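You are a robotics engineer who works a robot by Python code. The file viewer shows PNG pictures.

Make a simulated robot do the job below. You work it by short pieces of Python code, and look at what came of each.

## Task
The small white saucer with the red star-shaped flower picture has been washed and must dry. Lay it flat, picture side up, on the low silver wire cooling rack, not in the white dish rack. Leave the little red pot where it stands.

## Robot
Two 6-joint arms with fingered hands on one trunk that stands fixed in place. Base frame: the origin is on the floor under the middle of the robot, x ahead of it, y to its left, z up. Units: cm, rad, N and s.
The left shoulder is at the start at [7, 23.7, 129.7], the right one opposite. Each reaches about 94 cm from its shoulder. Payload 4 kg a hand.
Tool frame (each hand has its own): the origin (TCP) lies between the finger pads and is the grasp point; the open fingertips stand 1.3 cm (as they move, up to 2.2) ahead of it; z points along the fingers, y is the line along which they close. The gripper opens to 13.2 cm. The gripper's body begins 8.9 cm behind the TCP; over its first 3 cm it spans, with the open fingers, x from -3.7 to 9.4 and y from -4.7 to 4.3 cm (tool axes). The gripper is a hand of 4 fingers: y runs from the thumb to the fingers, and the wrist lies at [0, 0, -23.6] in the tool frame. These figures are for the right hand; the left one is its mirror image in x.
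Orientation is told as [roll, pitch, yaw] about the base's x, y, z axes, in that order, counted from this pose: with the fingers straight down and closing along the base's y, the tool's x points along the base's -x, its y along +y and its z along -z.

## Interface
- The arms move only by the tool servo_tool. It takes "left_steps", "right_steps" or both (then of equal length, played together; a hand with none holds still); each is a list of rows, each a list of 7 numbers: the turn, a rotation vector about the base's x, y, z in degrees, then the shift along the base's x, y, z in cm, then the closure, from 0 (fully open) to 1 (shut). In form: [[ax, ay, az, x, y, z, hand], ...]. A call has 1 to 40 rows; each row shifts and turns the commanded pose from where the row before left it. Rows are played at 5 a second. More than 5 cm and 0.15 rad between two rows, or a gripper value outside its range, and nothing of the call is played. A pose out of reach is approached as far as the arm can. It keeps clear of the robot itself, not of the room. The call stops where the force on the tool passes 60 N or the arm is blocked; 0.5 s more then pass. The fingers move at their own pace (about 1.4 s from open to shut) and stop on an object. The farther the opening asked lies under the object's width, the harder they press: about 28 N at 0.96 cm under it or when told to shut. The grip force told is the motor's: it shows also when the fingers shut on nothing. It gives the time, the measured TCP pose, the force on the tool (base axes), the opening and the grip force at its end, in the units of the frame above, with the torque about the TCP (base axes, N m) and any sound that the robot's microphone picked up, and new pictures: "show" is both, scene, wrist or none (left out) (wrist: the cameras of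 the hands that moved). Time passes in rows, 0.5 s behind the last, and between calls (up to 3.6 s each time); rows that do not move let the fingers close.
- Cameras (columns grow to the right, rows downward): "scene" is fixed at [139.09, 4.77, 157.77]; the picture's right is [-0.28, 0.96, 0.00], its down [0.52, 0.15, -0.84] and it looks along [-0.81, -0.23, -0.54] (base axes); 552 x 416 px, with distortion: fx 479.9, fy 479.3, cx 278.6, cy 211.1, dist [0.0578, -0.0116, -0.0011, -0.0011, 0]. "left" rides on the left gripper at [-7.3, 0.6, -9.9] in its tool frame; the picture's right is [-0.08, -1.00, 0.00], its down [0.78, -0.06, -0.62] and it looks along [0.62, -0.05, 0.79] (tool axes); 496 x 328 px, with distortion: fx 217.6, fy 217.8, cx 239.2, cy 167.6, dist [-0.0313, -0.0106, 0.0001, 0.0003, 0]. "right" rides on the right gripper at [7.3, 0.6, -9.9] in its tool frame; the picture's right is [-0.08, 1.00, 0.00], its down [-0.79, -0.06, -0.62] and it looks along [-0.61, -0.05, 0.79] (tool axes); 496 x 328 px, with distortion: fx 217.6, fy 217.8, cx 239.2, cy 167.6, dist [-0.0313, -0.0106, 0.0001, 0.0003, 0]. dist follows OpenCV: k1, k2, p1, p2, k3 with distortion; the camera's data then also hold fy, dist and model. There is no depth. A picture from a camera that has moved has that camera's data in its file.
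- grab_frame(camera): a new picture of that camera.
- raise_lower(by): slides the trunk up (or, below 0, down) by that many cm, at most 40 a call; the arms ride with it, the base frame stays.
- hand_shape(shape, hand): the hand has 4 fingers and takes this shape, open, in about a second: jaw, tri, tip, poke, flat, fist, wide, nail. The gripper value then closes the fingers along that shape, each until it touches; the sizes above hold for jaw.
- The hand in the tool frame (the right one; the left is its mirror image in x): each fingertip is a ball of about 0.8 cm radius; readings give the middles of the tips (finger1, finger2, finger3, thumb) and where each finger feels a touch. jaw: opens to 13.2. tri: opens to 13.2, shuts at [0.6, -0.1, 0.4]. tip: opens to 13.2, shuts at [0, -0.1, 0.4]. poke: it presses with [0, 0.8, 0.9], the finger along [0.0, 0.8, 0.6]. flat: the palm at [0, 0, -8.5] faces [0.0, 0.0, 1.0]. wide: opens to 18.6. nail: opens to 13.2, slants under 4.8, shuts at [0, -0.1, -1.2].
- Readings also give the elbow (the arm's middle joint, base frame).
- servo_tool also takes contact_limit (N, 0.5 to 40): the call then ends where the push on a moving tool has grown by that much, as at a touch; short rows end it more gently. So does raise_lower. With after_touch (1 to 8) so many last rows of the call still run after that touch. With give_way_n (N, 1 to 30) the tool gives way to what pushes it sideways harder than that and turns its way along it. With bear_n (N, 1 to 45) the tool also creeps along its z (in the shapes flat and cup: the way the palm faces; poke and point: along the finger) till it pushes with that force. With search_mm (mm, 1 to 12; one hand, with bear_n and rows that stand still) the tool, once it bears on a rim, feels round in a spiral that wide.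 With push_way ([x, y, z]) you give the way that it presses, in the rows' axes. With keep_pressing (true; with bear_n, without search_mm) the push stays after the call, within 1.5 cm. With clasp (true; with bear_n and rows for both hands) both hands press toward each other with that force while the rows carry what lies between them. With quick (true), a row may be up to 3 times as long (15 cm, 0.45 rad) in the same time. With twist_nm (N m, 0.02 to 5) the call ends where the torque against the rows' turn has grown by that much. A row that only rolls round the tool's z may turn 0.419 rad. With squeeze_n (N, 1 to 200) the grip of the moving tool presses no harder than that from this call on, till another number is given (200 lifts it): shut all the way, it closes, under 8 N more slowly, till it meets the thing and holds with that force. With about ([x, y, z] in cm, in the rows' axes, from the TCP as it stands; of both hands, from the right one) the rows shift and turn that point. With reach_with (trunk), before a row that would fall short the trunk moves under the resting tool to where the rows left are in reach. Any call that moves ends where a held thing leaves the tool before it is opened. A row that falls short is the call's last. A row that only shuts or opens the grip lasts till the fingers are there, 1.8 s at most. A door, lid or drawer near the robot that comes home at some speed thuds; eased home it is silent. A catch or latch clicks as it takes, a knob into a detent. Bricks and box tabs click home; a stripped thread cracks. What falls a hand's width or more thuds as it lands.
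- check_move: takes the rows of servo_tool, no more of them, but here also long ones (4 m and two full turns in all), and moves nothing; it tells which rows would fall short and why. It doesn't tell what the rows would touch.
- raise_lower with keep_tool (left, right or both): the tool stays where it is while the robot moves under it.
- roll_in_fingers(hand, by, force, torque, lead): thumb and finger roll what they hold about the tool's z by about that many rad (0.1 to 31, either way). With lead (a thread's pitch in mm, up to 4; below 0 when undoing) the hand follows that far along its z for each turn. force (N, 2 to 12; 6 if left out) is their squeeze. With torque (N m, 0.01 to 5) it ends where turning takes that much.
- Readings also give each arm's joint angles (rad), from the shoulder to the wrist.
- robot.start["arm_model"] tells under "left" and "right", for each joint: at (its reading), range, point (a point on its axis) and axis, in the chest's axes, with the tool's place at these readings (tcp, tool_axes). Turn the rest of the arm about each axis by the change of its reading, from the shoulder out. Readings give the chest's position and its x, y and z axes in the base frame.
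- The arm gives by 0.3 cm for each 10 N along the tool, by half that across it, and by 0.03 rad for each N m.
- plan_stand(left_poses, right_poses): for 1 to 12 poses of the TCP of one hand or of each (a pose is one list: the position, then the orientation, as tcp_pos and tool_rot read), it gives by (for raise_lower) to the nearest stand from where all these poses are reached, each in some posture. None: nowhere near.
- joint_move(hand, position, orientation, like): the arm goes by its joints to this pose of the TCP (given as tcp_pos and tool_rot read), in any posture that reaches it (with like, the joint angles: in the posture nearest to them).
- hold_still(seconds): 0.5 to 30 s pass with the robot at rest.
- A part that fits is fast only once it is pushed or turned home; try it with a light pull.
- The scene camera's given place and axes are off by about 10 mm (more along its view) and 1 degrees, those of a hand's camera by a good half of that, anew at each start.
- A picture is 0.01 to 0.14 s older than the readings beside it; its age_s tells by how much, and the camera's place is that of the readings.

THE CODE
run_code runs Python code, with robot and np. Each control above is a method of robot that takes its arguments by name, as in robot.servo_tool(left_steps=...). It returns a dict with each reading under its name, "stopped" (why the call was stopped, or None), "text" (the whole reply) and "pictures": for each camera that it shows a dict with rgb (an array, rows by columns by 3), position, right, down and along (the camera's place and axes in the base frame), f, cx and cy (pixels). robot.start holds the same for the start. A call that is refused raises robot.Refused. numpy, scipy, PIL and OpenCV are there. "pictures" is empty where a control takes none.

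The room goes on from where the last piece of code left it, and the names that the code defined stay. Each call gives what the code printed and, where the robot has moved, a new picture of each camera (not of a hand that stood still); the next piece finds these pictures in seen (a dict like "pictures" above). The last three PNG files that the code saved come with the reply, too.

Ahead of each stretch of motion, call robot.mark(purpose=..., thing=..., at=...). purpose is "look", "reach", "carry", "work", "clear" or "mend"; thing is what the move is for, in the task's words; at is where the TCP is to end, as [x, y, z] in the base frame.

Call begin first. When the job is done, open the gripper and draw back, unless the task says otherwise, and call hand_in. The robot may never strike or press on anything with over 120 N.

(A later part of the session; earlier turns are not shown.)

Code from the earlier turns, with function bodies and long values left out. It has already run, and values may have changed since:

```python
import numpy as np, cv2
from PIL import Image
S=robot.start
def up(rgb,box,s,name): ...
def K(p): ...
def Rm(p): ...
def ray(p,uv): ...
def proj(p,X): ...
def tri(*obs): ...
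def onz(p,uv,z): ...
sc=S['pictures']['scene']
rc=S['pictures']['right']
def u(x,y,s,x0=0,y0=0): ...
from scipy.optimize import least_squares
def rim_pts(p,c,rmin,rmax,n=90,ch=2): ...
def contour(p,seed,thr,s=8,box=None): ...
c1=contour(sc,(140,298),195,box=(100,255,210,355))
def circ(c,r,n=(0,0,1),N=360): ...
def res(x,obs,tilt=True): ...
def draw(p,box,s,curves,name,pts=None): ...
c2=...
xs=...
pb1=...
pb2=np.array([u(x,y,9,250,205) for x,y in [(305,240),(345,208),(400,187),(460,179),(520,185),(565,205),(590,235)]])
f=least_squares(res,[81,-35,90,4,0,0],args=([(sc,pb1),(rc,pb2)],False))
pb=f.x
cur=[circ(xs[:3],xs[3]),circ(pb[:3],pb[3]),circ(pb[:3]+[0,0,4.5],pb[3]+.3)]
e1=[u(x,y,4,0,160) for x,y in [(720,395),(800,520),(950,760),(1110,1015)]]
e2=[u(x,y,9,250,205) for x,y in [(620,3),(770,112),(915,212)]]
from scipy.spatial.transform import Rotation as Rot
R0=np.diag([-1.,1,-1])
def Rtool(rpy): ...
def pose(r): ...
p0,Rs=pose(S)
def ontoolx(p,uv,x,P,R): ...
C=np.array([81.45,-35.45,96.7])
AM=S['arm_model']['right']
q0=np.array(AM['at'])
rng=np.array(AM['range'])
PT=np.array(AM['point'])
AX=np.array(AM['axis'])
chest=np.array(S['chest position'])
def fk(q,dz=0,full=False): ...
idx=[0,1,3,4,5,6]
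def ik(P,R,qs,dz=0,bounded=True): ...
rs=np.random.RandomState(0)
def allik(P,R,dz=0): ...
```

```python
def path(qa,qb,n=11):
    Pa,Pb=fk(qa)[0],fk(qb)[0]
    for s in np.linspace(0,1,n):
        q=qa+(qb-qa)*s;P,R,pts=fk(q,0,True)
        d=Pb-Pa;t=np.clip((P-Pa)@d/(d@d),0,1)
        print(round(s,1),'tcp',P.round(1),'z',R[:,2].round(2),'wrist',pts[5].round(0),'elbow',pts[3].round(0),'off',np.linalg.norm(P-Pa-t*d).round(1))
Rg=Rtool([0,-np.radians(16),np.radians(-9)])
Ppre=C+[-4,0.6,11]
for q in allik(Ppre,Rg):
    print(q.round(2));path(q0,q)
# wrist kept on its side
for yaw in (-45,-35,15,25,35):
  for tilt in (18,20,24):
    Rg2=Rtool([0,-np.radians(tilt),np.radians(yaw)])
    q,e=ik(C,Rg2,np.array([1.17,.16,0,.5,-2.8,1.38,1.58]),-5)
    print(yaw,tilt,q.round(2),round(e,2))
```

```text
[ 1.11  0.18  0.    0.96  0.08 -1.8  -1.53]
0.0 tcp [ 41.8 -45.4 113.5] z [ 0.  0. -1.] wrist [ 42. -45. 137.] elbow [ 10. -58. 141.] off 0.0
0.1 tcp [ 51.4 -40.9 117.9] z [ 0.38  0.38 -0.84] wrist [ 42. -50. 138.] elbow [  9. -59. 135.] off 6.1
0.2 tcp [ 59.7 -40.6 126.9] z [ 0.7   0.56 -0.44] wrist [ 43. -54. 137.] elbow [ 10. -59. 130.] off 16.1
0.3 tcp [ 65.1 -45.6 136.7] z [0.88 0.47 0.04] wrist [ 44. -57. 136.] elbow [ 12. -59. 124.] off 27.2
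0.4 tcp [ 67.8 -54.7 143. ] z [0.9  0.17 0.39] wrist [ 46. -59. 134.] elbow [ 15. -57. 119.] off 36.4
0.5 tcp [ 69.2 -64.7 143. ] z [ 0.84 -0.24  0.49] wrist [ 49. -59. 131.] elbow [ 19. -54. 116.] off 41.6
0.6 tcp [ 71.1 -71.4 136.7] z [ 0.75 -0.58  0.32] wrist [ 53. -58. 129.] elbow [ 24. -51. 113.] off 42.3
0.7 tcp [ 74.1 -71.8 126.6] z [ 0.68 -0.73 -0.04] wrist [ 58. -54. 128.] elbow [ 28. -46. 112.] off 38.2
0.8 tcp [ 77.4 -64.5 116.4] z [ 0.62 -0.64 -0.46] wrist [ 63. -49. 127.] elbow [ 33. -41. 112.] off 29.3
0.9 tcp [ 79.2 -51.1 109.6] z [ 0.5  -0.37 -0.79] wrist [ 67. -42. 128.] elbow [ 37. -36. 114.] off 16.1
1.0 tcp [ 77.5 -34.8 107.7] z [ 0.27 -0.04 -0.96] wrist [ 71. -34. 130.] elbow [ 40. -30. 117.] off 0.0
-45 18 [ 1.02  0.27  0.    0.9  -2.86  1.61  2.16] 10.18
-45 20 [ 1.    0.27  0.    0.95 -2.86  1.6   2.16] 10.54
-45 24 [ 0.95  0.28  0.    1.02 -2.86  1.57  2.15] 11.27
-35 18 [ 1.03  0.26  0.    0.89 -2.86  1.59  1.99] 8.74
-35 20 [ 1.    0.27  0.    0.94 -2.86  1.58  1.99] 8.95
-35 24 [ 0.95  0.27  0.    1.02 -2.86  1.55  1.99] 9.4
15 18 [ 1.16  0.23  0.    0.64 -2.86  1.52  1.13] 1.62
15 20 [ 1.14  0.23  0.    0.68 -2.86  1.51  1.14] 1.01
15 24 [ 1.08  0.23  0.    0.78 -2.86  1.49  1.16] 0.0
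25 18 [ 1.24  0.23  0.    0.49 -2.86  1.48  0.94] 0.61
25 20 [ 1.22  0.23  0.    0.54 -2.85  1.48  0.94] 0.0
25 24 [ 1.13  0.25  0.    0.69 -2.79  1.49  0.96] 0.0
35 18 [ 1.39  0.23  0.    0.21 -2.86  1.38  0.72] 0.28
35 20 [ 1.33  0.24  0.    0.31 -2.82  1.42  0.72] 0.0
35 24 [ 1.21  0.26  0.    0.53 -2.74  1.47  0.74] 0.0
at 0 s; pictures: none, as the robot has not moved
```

```python
def Rgr(yaw,tilt,roll):
    # lean about the closing line first, then roll about the horizontal heading, then yaw
    return Rot.from_euler('z',yaw,degrees=True).as_matrix()@Rot.from_euler('x',roll,degrees=True).as_matrix()@Rot.from_euler('y',-tilt,degrees=True).as_matrix()@R0
qs=np.array([1.2,.23,0,.6,-2.8,1.48,.95])
for dz in (0,-5,-10,-15):
  for roll in (0,3):
    for yaw in (10,15,20,25,30):
      for tilt in np.arange(15,30,1.):
        q,e=ik(C+[0,0,0],Rgr(yaw,tilt,roll),qs,dz,False)
        if e<.02 and q[3]>.45 and q[4]>-2.83:
            print(dz,roll,yaw,tilt,q.round(2));break
```

```text
0 0 15 26.0 [ 1.    0.24  0.    0.78 -2.82  1.38  1.14]
0 0 20 23.0 [ 1.09  0.23  0.    0.63 -2.83  1.38  1.03]
0 0 25 22.0 [ 1.14  0.24  0.    0.53 -2.81  1.37  0.92]
0 0 30 23.0 [ 1.16  0.25  0.    0.49 -2.77  1.36  0.81]
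0 3 10 25.0 [ 1.02  0.23  0.    0.74 -2.82  1.38  1.23]
0 3 15 22.0 [ 1.12  0.23  0.    0.57 -2.82  1.38  1.12]
0 3 20 22.0 [ 1.16  0.24  0.    0.5  -2.8   1.37  1.01]
0 3 25 24.0 [ 1.15  0.25  0.    0.5  -2.74  1.36  0.9 ]
0 3 30 26.0 [ 1.16  0.27  0.    0.47 -2.68  1.35  0.79]
-5 0 15 27.0 [ 1.03  0.24  0.    0.87 -2.82  1.47  1.17]
-5 0 20 24.0 [ 1.1   0.24  0.    0.74 -2.82  1.49  1.06]
-5 0 25 22.0 [ 1.17  0.24  0.    0.62 -2.82  1.49  0.95]
-5 0 30 21.0 [ 1.23  0.24  0.    0.5  -2.82  1.47  0.84]
-5 3 10 25.0 [ 1.07  0.24  0.    0.8  -2.83  1.49  1.26]
-5 3 15 23.0 [ 1.13  0.24  0.    0.69 -2.82  1.49  1.15]
-5 3 20 21.0 [ 1.21  0.24  0.    0.55 -2.82  1.48  1.04]
-5 3 25 21.0 [ 1.25  0.25  0.    0.46 -2.8   1.46  0.93]
-5 3 30 23.0 [ 1.25  0.26  0.    0.45 -2.75  1.45  0.83]
-10 0 15 27.0 [ 1.09  0.25  0.    0.89 -2.83  1.56  1.18]
-10 0 20 24.0 [ 1.17  0.24  0.    0.77 -2.83  1.58  1.07]
-10 0 25 23.0 [ 1.21  0.25  0.    0.69 -2.81  1.57  0.97]
-10 0 30 21.0 [ 1.28  0.24  0.    0.54 -2.83  1.56  0.86]
-10 3 10 26.0 [ 1.11  0.25  0.    0.86 -2.83  1.57  1.27]
-10 3 15 23.0 [ 1.19  0.24  0.    0.72 -2.83  1.58  1.16]
-10 3 20 22.0 [ 1.24  0.25  0.    0.63 -2.82  1.57  1.06]
-10 3 25 21.0 [ 1.3   0.25  0.    0.51 -2.81  1.55  0.95]
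-10 3 30 22.0 [ 1.33  0.26  0.    0.45 -2.78  1.54  0.85]
-15 0 15 28.0 [ 1.16  0.25  0.    0.92 -2.83  1.63  1.19]
-15 0 20 25.0 [ 1.23  0.25  0.    0.79 -2.83  1.64  1.09]
-15 0 25 23.0 [ 1.29  0.25  0.    0.67 -2.83  1.64  0.98]
-15 0 30 22.0 [ 1.34  0.25  0.    0.57 -2.83  1.63  0.88]
-15 3 10 27.0 [ 1.17  0.25  0.    0.89 -2.83  1.64  1.29]
-15 3 15 24.0 [ 1.25  0.25  0.    0.75 -2.83  1.65  1.18]
-15 3 20 23.0 [ 1.3   0.25  0.    0.66 -2.82  1.64  1.08]
-15 3 25 22.0 [ 1.36  0.25  0.    0.54 -2.81  1.62  0.97]
-15 3 30 23.0 [ 1.38  0.26  0.    0.49 -2.78  1.61  0.87]
at 0 s; pictures: none, as the robot has not moved
```

```python
for off,yaw,tilt,roll in [([-4,-2,10],25,24,2),([-4,-3,10],25,24,3),([-3,-3,9],25,25,3),([-4,-4,10],25,24,2),([-5,-5,10],22,24,2)]:
    q,e=ik(C+off,Rgr(yaw,tilt,roll),qs,0,False);print(off,yaw,tilt,roll,q.round(2),round(e,2))
Ppre=C+[-4,-3,10];Rpre=Rgr(25,24,3)
qpre,e=ik(Ppre,Rpre,qs);path(q0,qpre)
for yaw in (22,10,0):
    q,e=ik(np.array([60,-61,93.3]),Rgr(yaw,22,2),qs);print('place',yaw,q.round(2),round(e,2))
def rpy(R): return Rot.from_matrix(R@R0.T).as_euler('xyz')
print(robot.plan_stand(right_poses=[[*Ppre,*rpy(Rpre)],[*C,*rpy(Rgr(22,22,2))],[60,-61,93.3,*rpy(Rgr(10,22,2))]])['text'])
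```

```text
[-4, -2, 10] 25 24 2 [ 1.05  0.33  0.    0.97 -2.69  1.71  1.02] 0.0
[-4, -3, 10] 25 24 3 [ 1.07  0.35  0.    0.93 -2.67  1.7   1.  ] 0.0
[-3, -3, 9] 25 25 3 [ 1.08  0.34  0.    0.87 -2.67  1.65  0.98] 0.0
[-4, -4, 10] 25 24 2 [ 1.07  0.36  0.    0.92 -2.67  1.69  0.99] 0.0
[-5, -5, 10] 22 24 2 [ 1.03  0.38  0.    1.   -2.66  1.71  1.05] 0.0
0.0 tcp [ 41.8 -45.4 113.5] z [ 0.  0. -1.] wrist [ 42. -45. 137.] elbow [ 10. -58. 141.] off 0.0
0.1 tcp [ 46.2 -49.5 114.8] z [ 0.16  0.01 -0.99] wrist [ 42. -50. 138.] elbow [  9. -59. 136.] off 5.2
0.2 tcp [ 49.9 -53.5 115.5] z [ 0.29  0.02 -0.96] wrist [ 43. -54. 138.] elbow [ 10. -59. 131.] off 10.0
0.3 tcp [ 53.1 -56.9 115.3] z [ 0.39  0.03 -0.92] wrist [ 44. -57. 137.] elbow [ 11. -59. 126.] off 13.8
0.4 tcp [ 56.2 -59.2 114.2] z [ 0.45  0.03 -0.89] wrist [ 45. -60. 135.] elbow [ 14. -58. 121.] off 16.5
0.5 tcp [ 59.5 -60.1 112.3] z [ 0.49  0.05 -0.87] wrist [ 48. -61. 133.] elbow [ 18. -56. 118.] off 17.9
0.6 tcp [ 63.  -59.3 110.1] z [ 0.5   0.08 -0.86] wrist [ 51. -61. 131.] elbow [ 22. -53. 115.] off 17.7
0.7 tcp [ 66.9 -56.6 108.1] z [ 0.49  0.11 -0.87] wrist [ 55. -59. 129.] elbow [ 26. -50. 114.] off 15.8
0.8 tcp [ 70.8 -52.  106.6] z [ 0.45  0.16 -0.88] wrist [ 60. -56. 127.] elbow [ 30. -45. 113.] off 12.2
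0.9 tcp [ 74.5 -45.9 106.1] z [ 0.41  0.19 -0.89] wrist [ 65. -50. 127.] elbow [ 35. -41. 114.] off 6.8
1.0 tcp [ 77.5 -38.4 106.7] z [ 0.35  0.22 -0.91] wrist [ 69. -44. 128.] elbow [ 38. -36. 116.] off 0.0
place 22 [ 0.52  0.87  0.    1.1  -2.12  1.49  0.85] 0.0
place 10 [ 0.45  0.89  0.    1.2  -2.15  1.44  1.12] 0.0
place 0 [ 0.41  0.89  0.    1.26 -2.2   1.41  1.34] 0.0
by: None
at 0 s; pictures: scene
```

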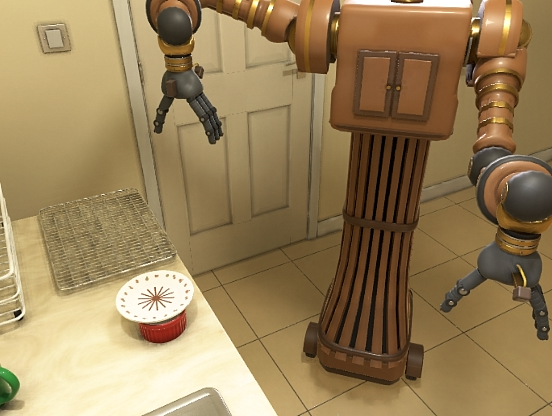

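```python
def ps(P,R): return robot.plan_stand(right_poses=[[*map(float,P),*map(float,rpy(R))]])['by']
print('pre',ps(Ppre,Rpre))
print('place',ps([60,-61,93.3],Rgr(10,22,2)))
for yaw,roll in ((-9,0),(15,2),(22,2),(22,0),(28,0)):
    print(yaw,roll,[(t,ps(C,Rgr(yaw,t,roll))) for t in (14,16,18,20,22,24,26,28,30)])
```

```text
pre 0.0
place -10.0
-9 0 [(14, None), (16, None), (18, None), (20, None), (22, -10.0), (24, -10.0), (26, -10.0), (28, -10.0), (30, -10.0)]
15 2 [(14, None), (16, None), (18, None), (20, None), (22, None), (24, None), (26, -10.0), (28, -10.0), (30, -10.0)]
22 2 [(14, None), (16, None), (18, None), (20, None), (22, None), (24, None), (26, None), (28, -10.0), (30, -10.0)]
22 0 [(14, None), (16, None), (18, None), (20, None), (22, None), (24, None), (26, -10.0), (28, -10.0), (30, -10.0)]
28 0 [(14, None), (16, None), (18, None), (20, None), (22, None), (24, None), (26, None), (28, None), (30, -10.0)]
at 0 s; pictures: scene
```

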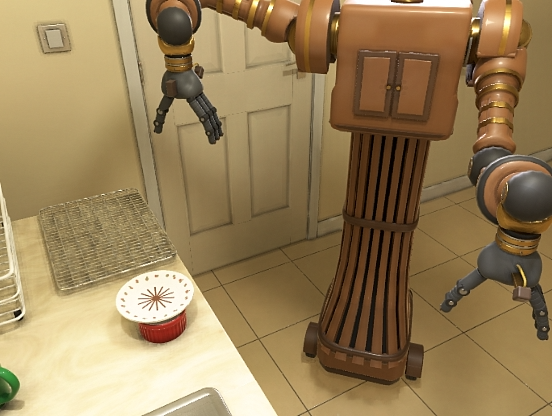

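```python
robot.mark(purpose='reach',thing='small white saucer with the red flower picture',at=[81.4,-35.4,96.7])
r=robot.hand_shape(shape='wide',hand='right');print(r['text'])
try:
    r=robot.joint_move(hand='right',position=[float(v) for v in Ppre],orientation=[float(v) for v in rpy(Rpre)],like=[float(v) for v in qpre])
    print(r['text'])
except robot.Refused as e: print('refused',e)
```

```text
t: 0.9
left_tcp_pos: [69.82, 23.66, 98.58]
left_tool_rot: [-0.001, 0.0, -0.001]
left_force: [0.4, -0.3, 0.6]
left_ft_torque: [0.03, 0.0, 0.01]
left_width: 13.18
left_grasp_force: 0.0
left_shape: jaw
left_fingertips: [[-2.24, 7.38, 0.47], [-0.03, 7.33, 0.51], [2.35, 7.42, 0.48], [0.02, -7.59, 0.46]]
left_joint angles: [0.93, 0.0, 0.0, 1.077, 0.0, -2.005, 1.571]
left_elbow: [37.6, 23.6, 110.49]
right_tcp_pos: [41.96, -45.54, 113.54]
right_tool_rot: [0.0, 0.001, -0.001]
right_force: [-1.1, 0.3, 0.2]
right_ft_torque: [0.01, 0.01, -0.01]
right_width: 18.45
right_grasp_force: 0.0
right_shape: wide
right_fingertips: [[2.25, 10.08, -1.21], [0.0, 10.04, -1.25], [-2.33, 10.13, -1.17], [0.04, -10.07, -1.52]]
right_joint angles: [0.005, 1.895, 0.0, 2.044, -1.278, 1.429, 2.023]
right_elbow: [9.95, -57.68, 141.11]
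trunk travel left (down, up): [-77.9, 16.1]
chest position: [-0.05, 0.07, 129.58]
chest axes: [[1.0, 0.0004, -0.0003], [-0.0004, 1.0, 0.0001], [0.0003, -0.0001, 1.0]]
t: 5.9
left_tcp_pos: [69.77, 23.9, 98.51]
left_tool_rot: [0.0, 0.001, 0.003]
left_force: [-0.1, -0.1, -0.4]
left_ft_torque: [0.02, -0.02, 0.02]
left_width: 13.18
left_grasp_force: 0.0
left_shape: jaw
left_fingertips: [[-2.24, 7.38, 0.47], [-0.03, 7.33, 0.51], [2.35, 7.42, 0.48], [0.02, -7.59, 0.46]]
left_joint angles: [0.929, 0.0, 0.0, 1.079, 0.0, -2.009, 1.571]
left_elbow: [37.44, 24.0, 110.72]
right_tcp_pos: [77.51, -38.23, 106.69]
right_tool_rot: [0.058, -0.419, 0.413]
right_force: [-0.2, -0.7, -0.2]
right_ft_torque: [0.0, -0.01, -0.02]
right_width: 18.5
right_grasp_force: 0.1
right_shape: wide
right_fingertips: [[2.32, 10.22, -1.17], [0.05, 10.18, -1.21], [-2.35, 10.21, -1.18], [0.03, -10.18, -1.59]]
right_joint angles: [1.068, 0.347, 0.0, 0.937, -2.662, 1.707, 1.011]
right_elbow: [37.81, -35.6, 116.0]
trunk travel left (down, up): [-77.9, 16.1]
chest position: [0.03, 0.04, 129.55]
chest axes: [[1.0, 0.0024, 0.0], [-0.0024, 1.0, 0.0], [0.0, 0.0, 1.0]]
at 6 s; pictures: scene, right
```

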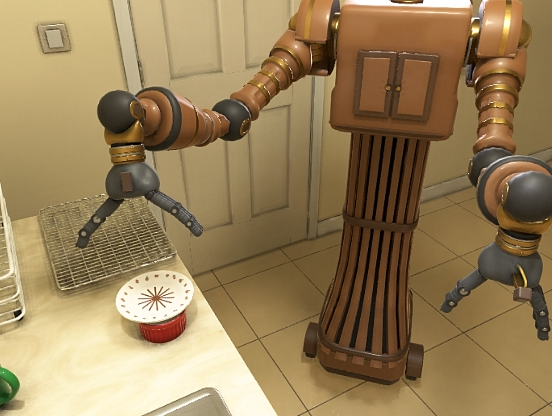

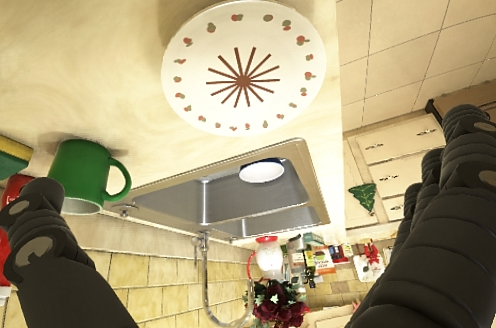

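```python
r1=r;h1=seen['right'];s1=seen['scene']
print({a:b for a,b in h1.items() if a!='rgb'})
P1,R1=pose(r1)
tips=P1+np.array(r1['right_fingertips'])@R1.T
def ball(p,c,rad=.8):
    return circ(c,rad,c-p['position'],40)
draw(h1,(140,0,350,160),5,[circ(xs[:3],7.1)],'a.png')
draw(h1,(0,60,496,328),2.6,[ball(h1,t) for t in tips],'b.png')
draw(s1,(60,140,220,350),6,[ball(s1,t) for t in tips],'c.png')
```

```text
{'position': array([ 67.65, -42.51, 112.83]), 'right': array([-0.356 ,  0.9306,  0.0845]), 'down': array([0.4666, 0.0986, 0.8789]), 'along': array([ 0.8097,  0.3523, -0.4694]), 'f': 217.6, 'cx': 239.2, 'cy': 167.6, 'fy': 217.8, 'dist': array([-0.0313, -0.0106,  0.0001,  0.0003,  0.    ]), 'model': 'radial', 'age_s': 0.049}
at 6 s; pictures: a.png, b.png, c.png
```

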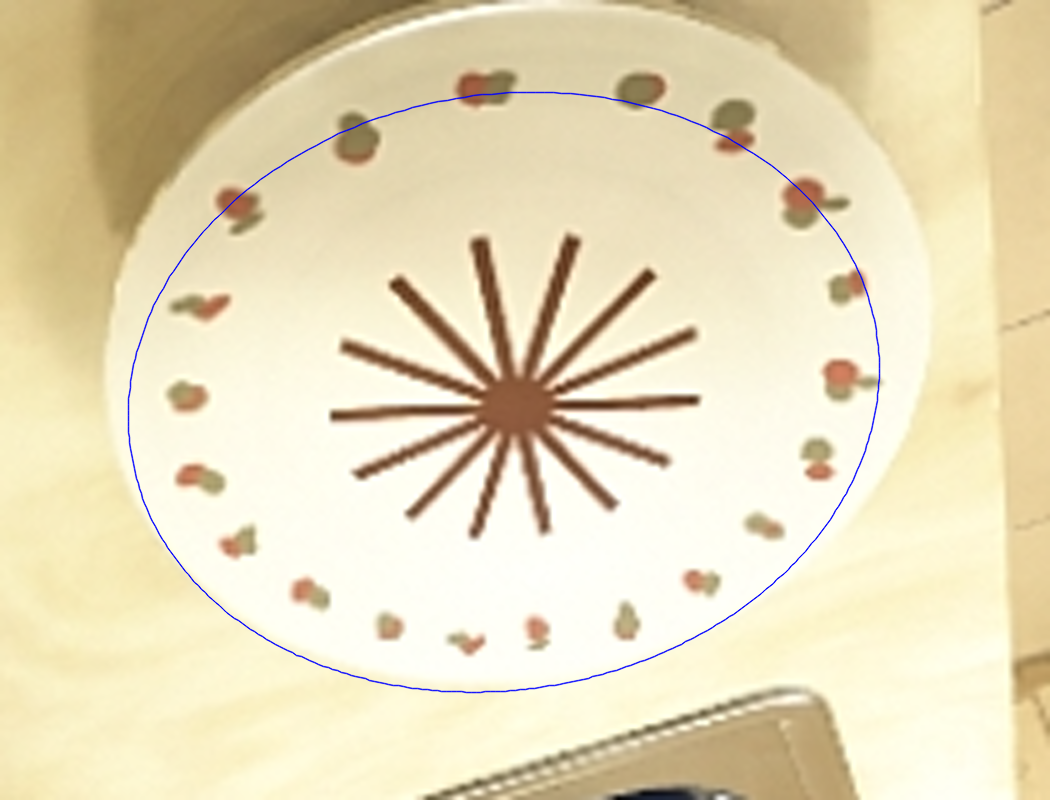

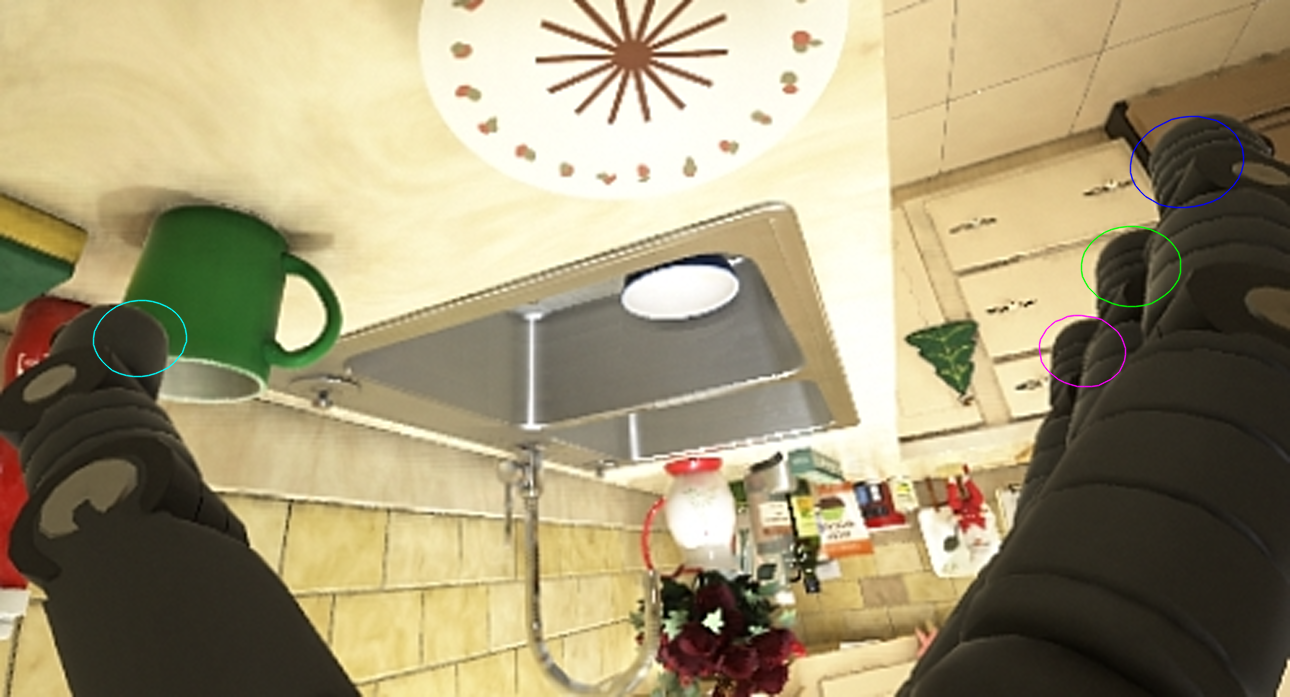

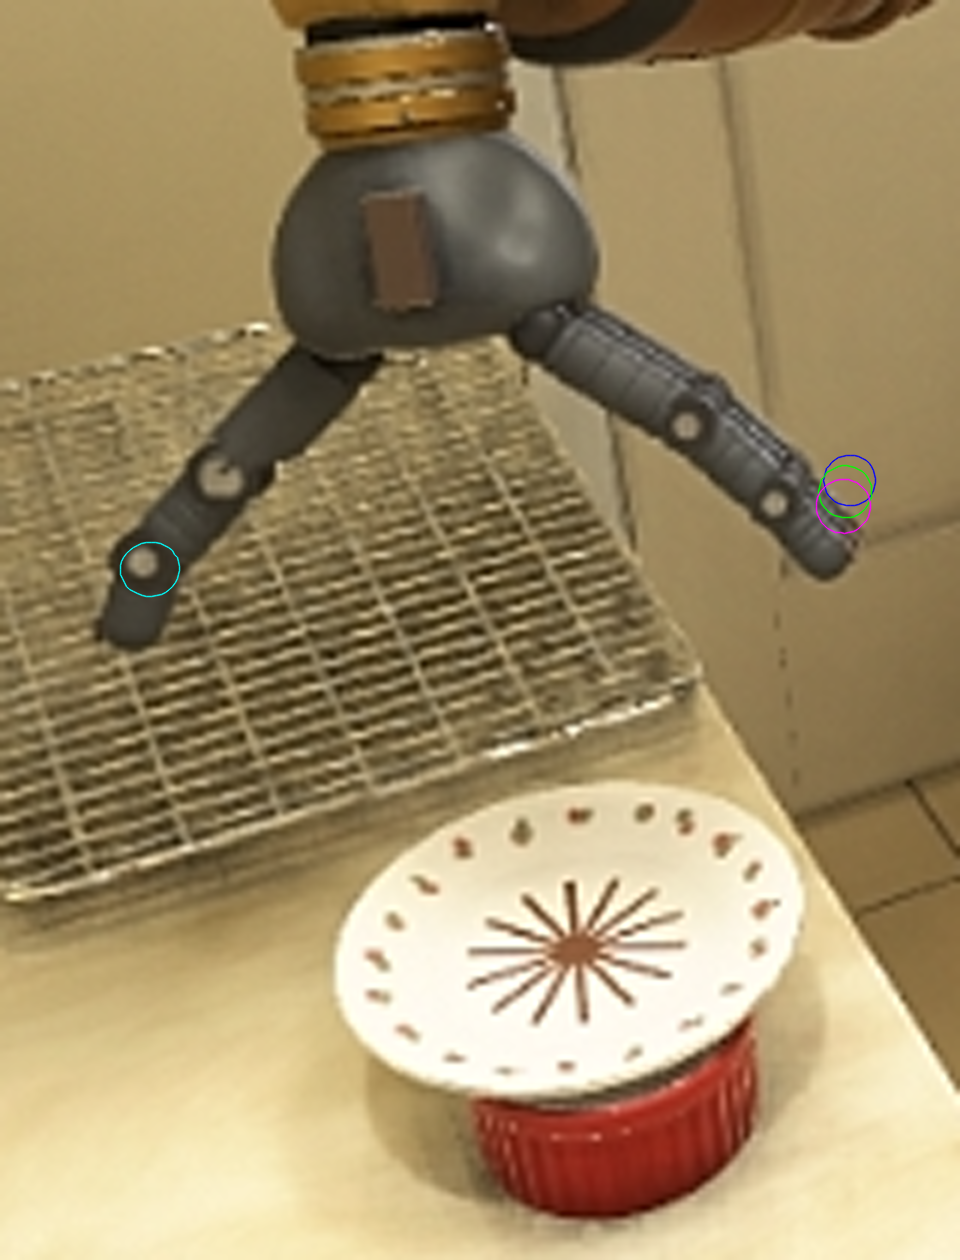

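```python
dS=[u(x,y,9,100,255) for x,y in [(510,188),(605,184),(668,197),(727,232),(768,272),(786,328),(777,386),(736,447),(678,499),(591,544),(489,565),(400,571),(321,552),(251,513),(208,459),(205,404),(231,347),(278,293),(333,237),(422,214),(503,390)]]
dH=[u(x,y,5,140,0) for x,y in [(486,87),(640,90),(734,124),(805,203),(847,287),(843,378),(818,458),(764,525),(701,581),(626,622),(537,632),(467,642),(389,627),(310,593),(239,543),(200,478),(187,396),(200,306),(238,208),(356,139),(517,405)]]
d0=[u(x,y,9,250,205) for x,y in [(407,292),(478,291),(548,301),(605,319),(638,350),(656,391),(645,433),(615,473),(568,509),(494,527),(436,545),(368,546),(297,538),(236,520),(201,492),(182,457),(180,420),(200,381),(257,341),(319,312)]]
d0c=u(408,405,9,250,205)
for sh in (-2,-1,0,1,2):
    print(sh,np.mean([max(tri((sc,dS[i]),(h1,dH[i]),(rc,d0[(i+sh)%20]))[1]) for i in range(20)]))
up(rc['rgb'],(330,80,440,200),8,'a.png')
up(h1['rgb'],(390,30,496,160),8,'b.png')
im=np.hstack([cv2.resize(rc['rgb'][140:200,75:140],None,fx=8,fy=8,interpolation=cv2.INTER_CUBIC),cv2.resize(h1['rgb'][165:225,10:75],None,fx=8,fy=8,interpolation=cv2.INTER_CUBIC)])
Image.fromarray(im).save('c.png')
```

```text
-2 0.9914999999999997
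-1 0.41200000000000003
0 0.921
1 1.7584999999999997
2 2.5725
at 6 s; pictures: a.png, b.png, c.png
```

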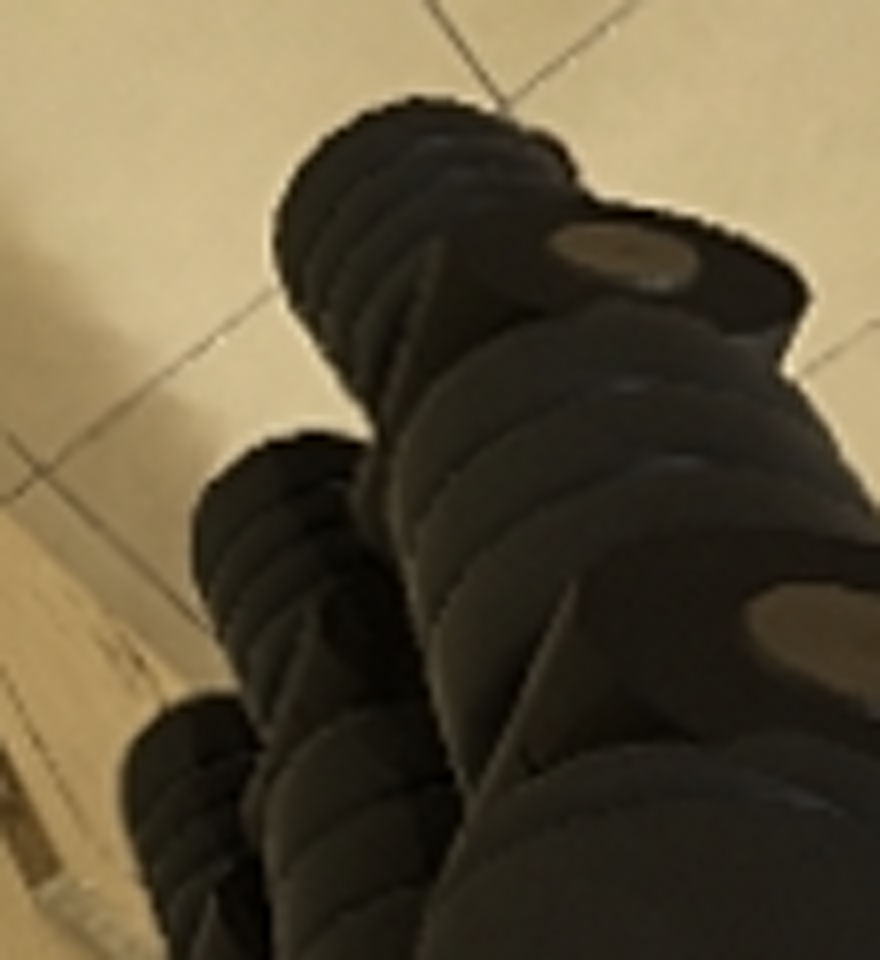

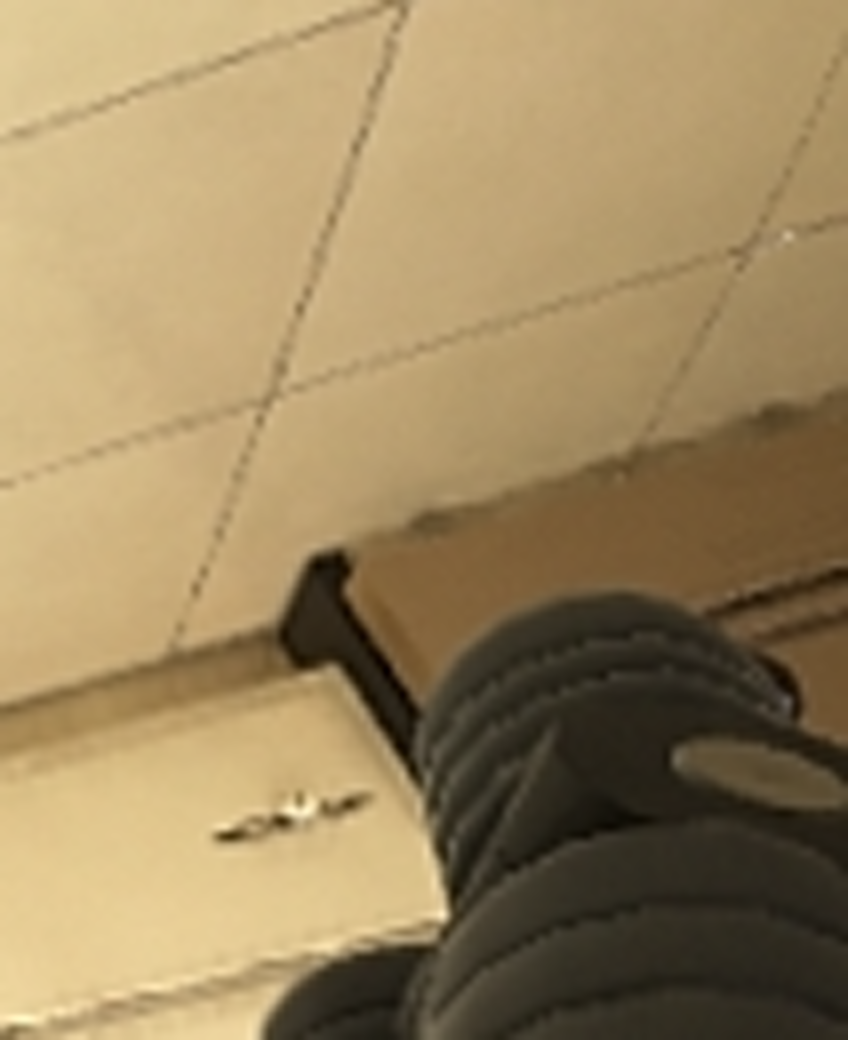

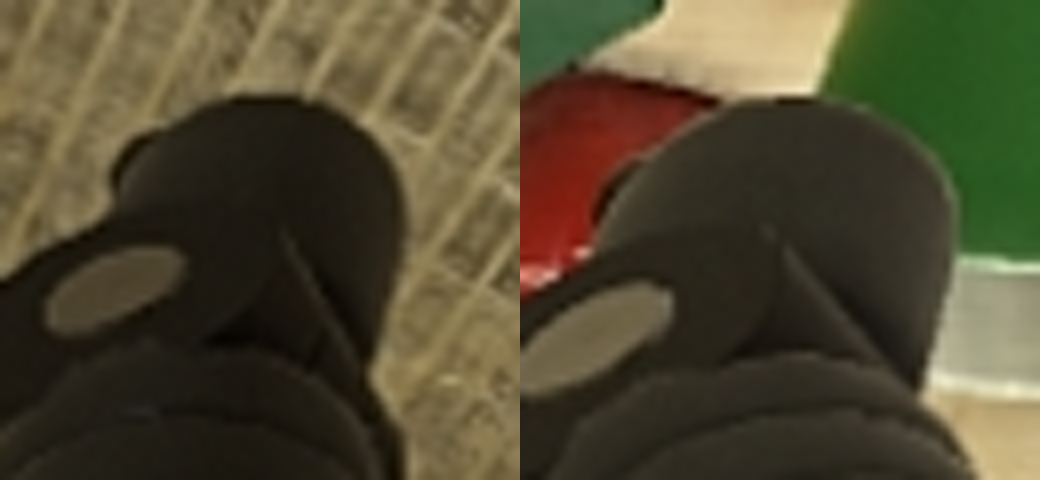

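```python
tipsJ=np.array(S['right_fingertips']);tipsW=np.array(r1['right_fingertips'])
sil0={0:[u(x,y,8,330,80) for x,y in [(276,240),(290,185),(340,130),(420,98),(480,108)]],
      1:[u(x,y,8,330,80) for x,y in [(193,545),(205,495),(250,452),(315,432)]],
      2:[u(x,y,8,330,80) for x,y in [(123,785),(135,742),(170,708),(215,693)]],
      3:[u(x,y,8,75,140) for x,y in [(200,108),(265,93),(340,112),(388,165),(405,225)]]}
sil1={0:[u(x,y,8,390,30) for x,y in [(417,745),(450,672),(520,617),(610,590),(690,610)]],
      1:[u(x,y,8,390,30) for x,y in [(265,1030),(310,975),(390,945)]],
      3:[u(x-520,y,8,10,165) for x,y in [(700,120),(780,98),(860,112),(930,165),(957,230)]]}
PL,RL=np.array(S['left_tcp_pos']),Rtool(S['left_tool_rot'])
tl=PL+np.array(S['left_fingertips'])@RL.T
t0=p0+tipsJ@Rs.T;t1=P1+tipsW@R1.T
scobs=[(t1[3],u(131,621,6,60,140)),(t1[2],u(822,553,6,60,140)),(t0[3],u(186,719,8,135,40)),(t0[2],u(617,803,8,135,40)),(tl[3],u(113,610,7,430,220)),(tl[0],u(787,805,7,430,220))]
def adj(p,x):
    # offset in the camera's own axes
    R=Rm(p);q=dict(p);q['position']=np.array(p['position'])+R.T@x[:3]
    Rn=Rot.from_rotvec(np.radians(x[3:6])).as_matrix().T@R
    q['right'],q['down'],q['along']=Rn;return q
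d0m=[d0[(i-1)%20] for i in range(20)]+[d0c]
extra=[(u(705,375,4,0,160),u(678,452,2.5)),(u(240,520,4,0,160),u(502,594,2.5)),(u(545,113,4,0,160),u(195,126,2.5)),(u(160,200,4,0,160),u(100,412,2.5)),(u(75,620,4,0,160),u(484,635,2.5))]
X0=np.array([tri((sc,dS[i]),(h1,dH[i]),(rc,d0m[i]))[0] for i in range(21)]+[tri((sc,a),(rc,b))[0] for a,b in extra])
def bres(x):
    s=adj(sc,x[:6]);a=adj(rc,x[6:12]);b=adj(h1,x[6:12]);rad=x[12];X=x[13:].reshape(-1,3)
    o=[x[:3]/[1,1,1.5],x[3:6]/1.,x[6:9]/.55,x[9:12]/.55,[(rad-.8)/.05]]
    o+=[((proj(s,X[:21])-dS)/.4).ravel(),((proj(b,X[:21])-dH)/.6).ravel(),((proj(a,X[:21])-d0m)/.5).ravel()]
    o+=[((proj(s,X[21:])-[e[0] for e in extra])/1.5).ravel(),((proj(a,X[21:])-[e[1] for e in extra])/1.5).ravel()]
    o+=[((proj(s,[e[0] for e in scobs])-[e[1] for e in scobs])/.8).ravel()]
    for cam,T,sil in ((a,t0,sil0),(b,t1,sil1)):
        for k,v in sil.items():
            for uv in v:
                oo,d=ray(cam,uv);w=T[k]-oo
                o.append([(np.linalg.norm(w-d*(w@d))-rad)/.1])
    return np.concatenate(o)
B=least_squares(bres,np.r_[np.zeros(12),.8,X0.ravel()])
xb=B.x;X=xb[13:].reshape(-1,3)
cov=np.linalg.inv(B.jac.T@B.jac);sd=np.sqrt(np.diag(cov))
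print('scene',xb[:6].round(2),'hand',xb[6:12].round(2),sd[6:12].round(2),'rad',xb[12].round(2),'rms',np.sqrt(np.mean(B.fun**2)).round(2))
print('centre',X[20].round(2),sd[13+60:13+63].round(2));print(X[:20].round(2));print(X[21:].round(2))
A=np.c_[X[:20,:2]-X[20,:2],np.ones(20)];print('plane',np.linalg.lstsq(A,X[:20,2],rcond=None)[0].round(3))
print((proj(adj(sc,xb[:6]),[e[0] for e in scobs])-[e[1] for e in scobs]).round(1))
SC=adj(sc,xb[:6]);H0=adj(rc,xb[6:12]);H1=adj(h1,xb[6:12])
c3=np.array([u(x,y,5,140,0) for x,y in [(105,370),(115,295),(150,205),(210,128),(300,62),(400,20),(700,20),(790,60),(860,125),(915,215),(932,300),(920,400),(880,485),(125,470),(170,555),(260,635),(380,680),(500,686),(640,665)]])
for tilt in (False,True):
    f=least_squares(res,[80.5,-35.4,97,7,0,0],args=([(SC,c1[::6]),(H0,c2),(H1,c3)],tilt),loss='soft_l1',f_scale=.3)
    print(f.x.round(3),np.abs(f.fun).mean())
xr=f.x
f=least_squares(res,[81,-35,90,4,0,0],args=([(SC,pb1),(H0,pb2)],False));print('pot bottom',f.x.round(2))
cur=[circ(xr[:3],xr[3],(xr[4],xr[5],1))]
draw(H1,(140,0,350,160),5,cur,'a.png',c3)
draw(SC,(100,255,210,355),9,cur,'b.png')
draw(H1,(0,0,496,328),2.4,[ball(H1,t) for t in t1],'c.png')
```

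```text
scene [ 0.68 -0.26 -0.35  0.75 -0.13  0.27] hand [ 0.1  -0.14  0.49 -0.31 -0.06  0.12] [0.06 0.05 0.05 0.1  0.13 0.14] rad 0.82 rms 0.35
centre [ 80.13 -35.8   96.45] [0.07 0.06 0.09]
[[ 74.89 -38.38  97.11]
 [ 74.25 -36.42  97.14]
 [ 74.25 -34.92  97.12]
 [ 74.94 -33.23  97.04]
 [ 75.91 -31.76  97.05]
 [ 77.44 -30.68  97.01]
 [ 79.13 -30.04  97.05]
 [ 80.99 -30.04  97.05]
 [ 82.76 -30.49  97.12]
 [ 84.38 -31.51  97.17]
 [ 85.33 -33.25  97.06]
 [ 86.   -34.74  97.15]
 [ 85.93 -36.54  97.13]
 [ 85.31 -38.44  97.12]
 [ 84.2  -40.08  97.14]
 [ 82.76 -41.02  97.12]
 [ 81.05 -41.47  97.08]
 [ 79.28 -41.49  97.07]
 [ 77.47 -41.19  97.18]
 [ 76.12 -39.82  97.03]]
[[ 62.25 -41.01  92.79]
 [ 79.52 -57.83  92.72]
 [ 38.01 -65.39  93.13]
 [ 54.92 -82.33  93.13]
 [ 87.21 -61.19  92.34]]
plane [ 4.0000e-03 -4.0000e-03  9.7098e+01]
[[ 1.3 -0.1]
 [ 1.2  0.2]
 [-0.  -0.4]
 [ 0.2  0.3]
 [ 0.  -0. ]
 [ 0.2 -0.5]]
[ 80.179 -35.748  97.459   7.074   0.      0.   ] 0.3325448937812176
[ 8.0179e+01 -3.5738e+01  9.7449e+01  7.0710e+00 -1.5000e-02 -2.0000e-03] 0.2311447890979545
pot bottom [ 81.94 -33.87  91.5    4.13   0.     0.  ]
at 6 s; pictures: a.png, b.png, c.png
```

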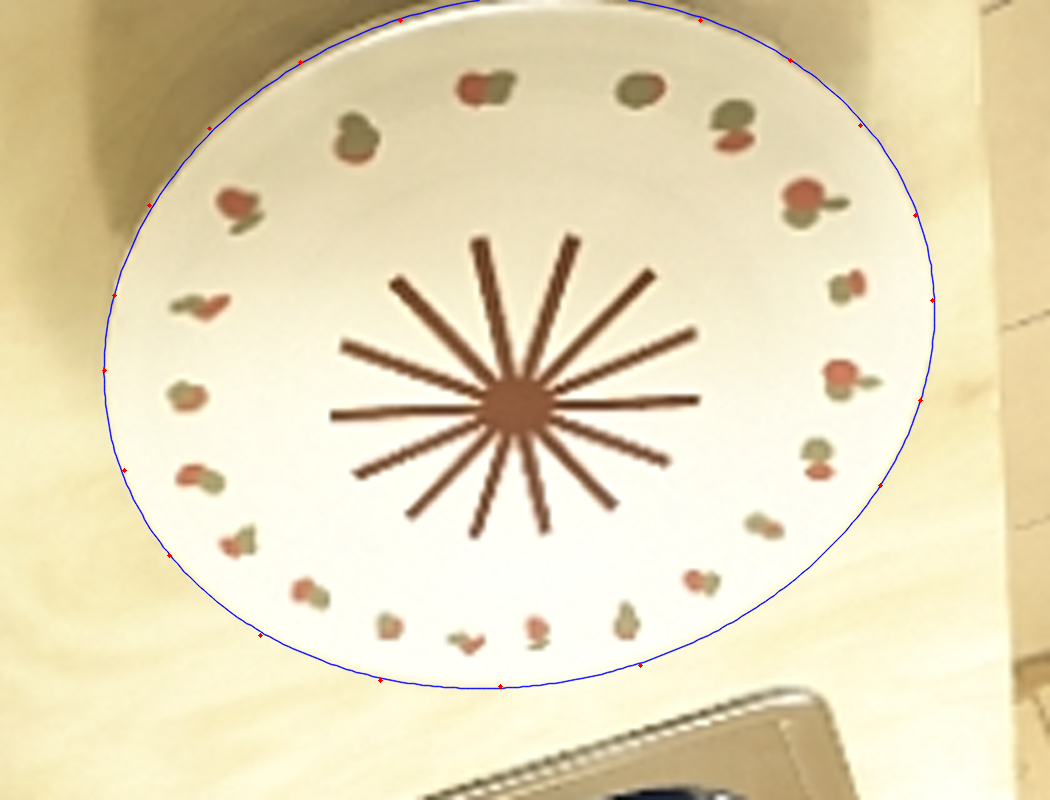

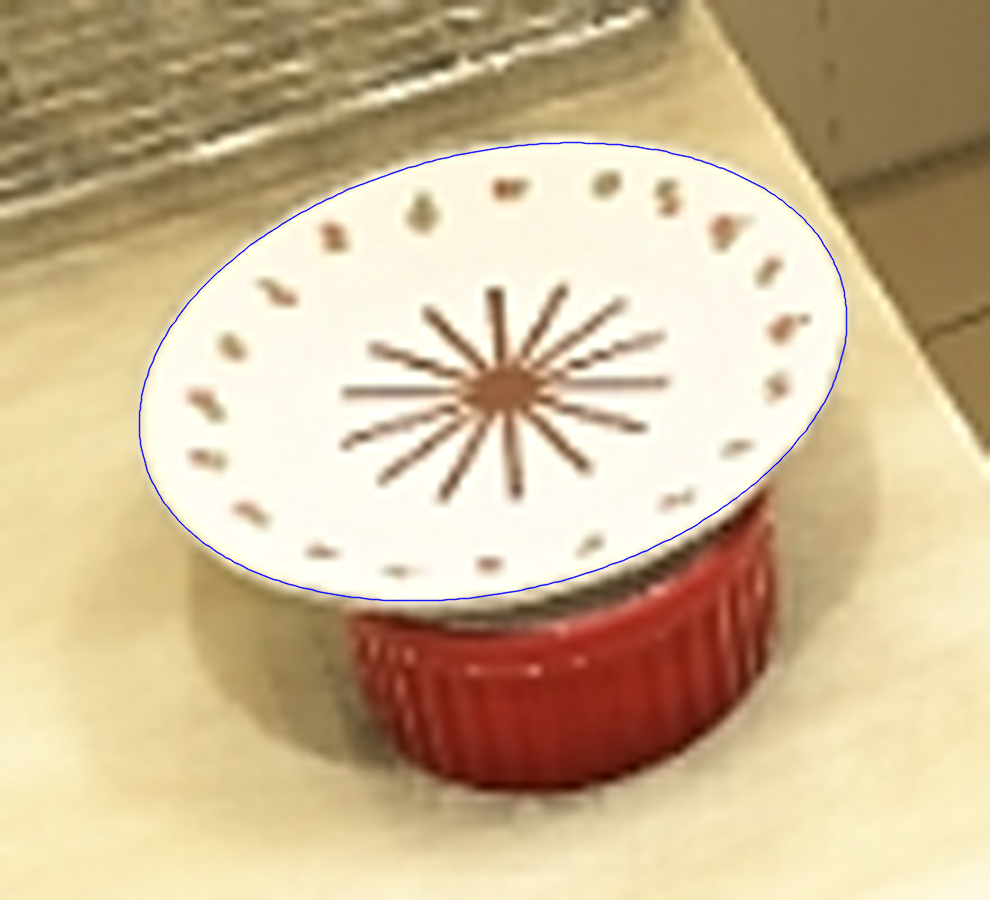

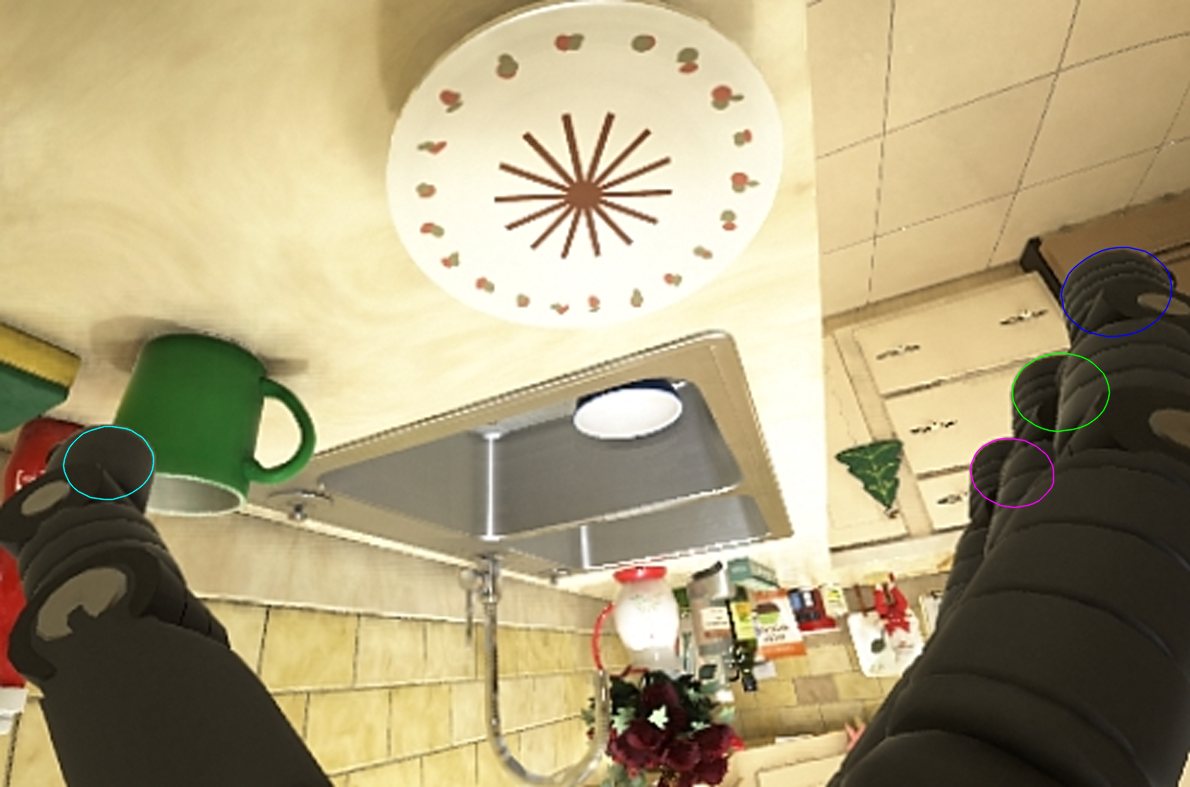

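```python
C=np.array([80.15,-35.77,97.45])
pt=np.array([u(x,y,9,100,255) for x,y in [(350,612),(400,628),(470,637),(540,632),(610,612),(680,577),(735,535),(768,492)]])
for z in (95.2,95.5,95.8,96.1):
    W=np.array([onz(SC,q,z)[:2] for q in pt]);a=np.linalg.lstsq(np.c_[2*W,np.ones(len(W))],(W**2).sum(1),rcond=None)[0]
    print('top',z,a[:2].round(2),np.sqrt(a[2]+a[:2]@a[:2]).round(2))
e3=[u(x,y,5,140,0) for x,y in [(980,20),(1000,330),(1015,650)]]
for z in (90.5,91,91.5):
    g=lambda p,L:[round(float((lambda X:(X[0]-X[1])/2**.5)(onz(p,q,z))),2) for q in L]
    print(z,g(SC,e1),g(H0,e2),g(H1,e3))
print('thumb j3',ontoolx(H1,u(42,497,2.4),1.0,P1,R1),'f j3',ontoolx(H1,u(760,775,8,390,30),3.2,P1,R1))
print('thumb j3',ontoolx(SC,u(142,563,6,60,140),-1.0,P1,R1),'f j3',ontoolx(SC,u(775,502,6,60,140),-3.2,P1,R1))
print('thumb j2',ontoolx(SC,u(220,476,6,60,140),-1.1,P1,R1),'f j2',ontoolx(SC,u(687,425,6,60,140),-3.3,P1,R1))
for yaw in (24,27,30,33,36):
  for tilt in (18,19,20,21):
    Rg=Rgr(yaw,tilt,1.5)
    q,e=ik(C,Rg,qs,0,False)
    if q[4]>-2.86 and e<.05:
        rv=Rot.from_matrix(Rg@R1.T).as_rotvec(degrees=True)
        print(yaw,tilt,q.round(2),robot.check_move(right_steps=[[*rv,*(C-P1),0]])['text'].split('\n')[0][:150])
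```

```text
top 95.2 [ 80.52 -35.12] 5.22
top 95.5 [ 80.8  -34.92] 5.2
top 95.8 [ 81.08 -34.73] 5.17
top 96.1 [ 81.36 -34.54] 5.15
90.5 [72.12, 72.01, 71.94, 71.82] [72.51, 72.53, 72.4] [72.14, 72.09, 72.02]
91 [72.29, 72.18, 72.11, 71.99] [72.26, 72.28, 72.16] [72.27, 72.22, 72.15]
91.5 [72.45, 72.34, 72.28, 72.16] [72.01, 72.03, 71.91] [72.4, 72.36, 72.29]
thumb j3 [ 1.   -9.5  -3.52] f j3 [ 3.2   8.94 -3.1 ]
thumb j3 [-1.   -9.5  -3.43] f j3 [-3.2   8.94 -3.09]
thumb j2 [-1.1 -6.9 -5.7] f j2 [-3.3   6.77 -5.7 ]
24 18 [ 1.17  0.24  0.    0.51 -2.85  1.45  0.95] every row is in reach
24 19 [ 1.14  0.24  0.    0.56 -2.83  1.46  0.95] every row is in reach
24 20 [ 1.12  0.25  0.    0.6  -2.81  1.46  0.96] every row is in reach
24 21 [ 1.1   0.25  0.    0.64 -2.79  1.46  0.96] every row is in reach
27 18 [ 1.19  0.24  0.    0.46 -2.84  1.44  0.89] every row is in reach
27 19 [ 1.17  0.24  0.    0.52 -2.82  1.45  0.89] every row is in reach
27 20 [ 1.14  0.25  0.    0.56 -2.8   1.45  0.89] every row is in reach
27 21 [ 1.12  0.25  0.    0.6  -2.78  1.46  0.9 ] every row is in reach
30 18 [ 1.23  0.24  0.    0.4  -2.83  1.42  0.82] every row is in reach
30 19 [ 1.19  0.25  0.    0.46 -2.81  1.44  0.83] every row is in reach
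30 20 [ 1.17  0.25  0.    0.51 -2.79  1.45  0.83] every row is in reach
30 21 [ 1.14  0.26  0.    0.55 -2.77  1.45  0.83] every row is in reach
33 18 [ 1.27  0.24  0.    0.31 -2.82  1.39  0.75] every row is in reach
33 19 [ 1.23  0.25  0.    0.39 -2.8   1.42  0.76] every row is in reach
33 20 [ 1.2   0.25  0.    0.45 -2.78  1.43  0.76] every row is in reach
33 21 [ 1.17  0.26  0.    0.5  -2.76  1.44  0.77] every row is in reach
36 19 [ 1.29  0.25  0.    0.27 -2.8   1.38  0.68] every row is in reach
36 20 [ 1.24  0.26  0.    0.37 -2.77  1.41  0.69] every row is in reach
36 21 [ 1.21  0.26  0.    0.42 -2.75  1.42  0.7 ] every row is in reach
at 6 s; pictures: scene
```

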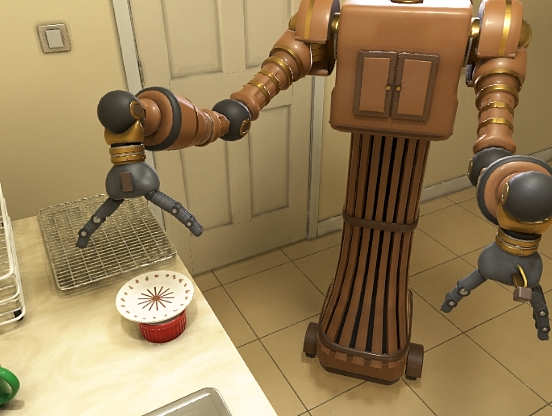

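```python
from scipy.spatial.transform import Slerp
def rows_from(Pa,Ra,poses):
    rows=[]
    for P,R,g in poses:
        rv=Rot.from_matrix(R@Ra.T).as_rotvec(degrees=True)
        rows.append([float(v) for v in (*rv,*(np.array(P)-Pa),g)]);Pa,Ra=np.array(P),R
    return rows
def sm(t): t=np.clip(t,0,1);return t*t*(3-2*t)
def rint(Ra,Rb,s): return Rot.from_rotvec(Rot.from_matrix(Rb@Ra.T).as_rotvec()*s).as_matrix()@Ra
def show(r):
    for k in ('stopped','right_tcp_pos','right_tool_rot','right_force','right_ft_torque','right_width','right_grasp_force','right_fingertips','right_joint angles'): print(k,r[k])
    for l in r['text'].split('\n'):
        if any(w in l for w in ('touch','sound','heard','short','slip')): print('>>',l)
    P,R=pose(r);print('tips',(P+np.array(r['right_fingertips'])@R.T).round(2).tolist())
Rg=Rgr(27,19,1.5);hd=np.array([np.cos(np.radians(27)),np.sin(np.radians(27)),0])
Pg=C+.2*hd+[0,0,-.15]
n=9;poses=[]
for i in range(1,n+1):
    t=i/n;a=sm(t/.75);b=sm(t)
    poses.append((P1+(Pg-P1)*[a,a,b],rint(R1,Rg,a),.11*sm(t)))
rows=rows_from(P1,R1,poses)
chk=robot.check_move(right_steps=rows)['text'];print(chk)
if chk.startswith('every'):
    robot.mark(purpose='reach',thing='small white saucer with the red flower picture',at=[float(v) for v in Pg])
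    r2=robot.servo_tool(right_steps=rows);show(r2);print(Pg,rpy(Rg))
```

```text
every row is in reach
right fingertips at the last pose, as now bent (base frame): [[73.4, -28.0, 98.0], [75.3, -27.0, 98.7], [77.3, -26.0, 99.5], [84.5, -45.3, 98.6]]
stopped None
right_tcp_pos [80.36, -35.96, 97.32]
right_tool_rot [0.027, -0.336, 0.458]
right_force [0.2, 0.0, -0.7]
right_ft_torque [-0.01, 0.0, 0.0]
right_width 16.79
right_grasp_force 0.1
right_fingertips [[2.36, 8.94, -0.63], [-0.03, 9.01, -0.59], [-2.26, 9.01, -0.58], [0.01, -9.21, -0.71]]
right_joint angles [1.161, 0.246, 0.0, 0.52, -2.815, 1.445, 0.894]
tips [[74.16, -29.07, 97.36], [76.16, -28.0, 98.12], [78.05, -27.07, 98.84], [84.29, -44.31, 97.75]]
[ 80.3282013 -35.6792019  97.3      ] [ 0.02768769 -0.33149457  0.4622257 ]
at 8 s; pictures: scene, right
```

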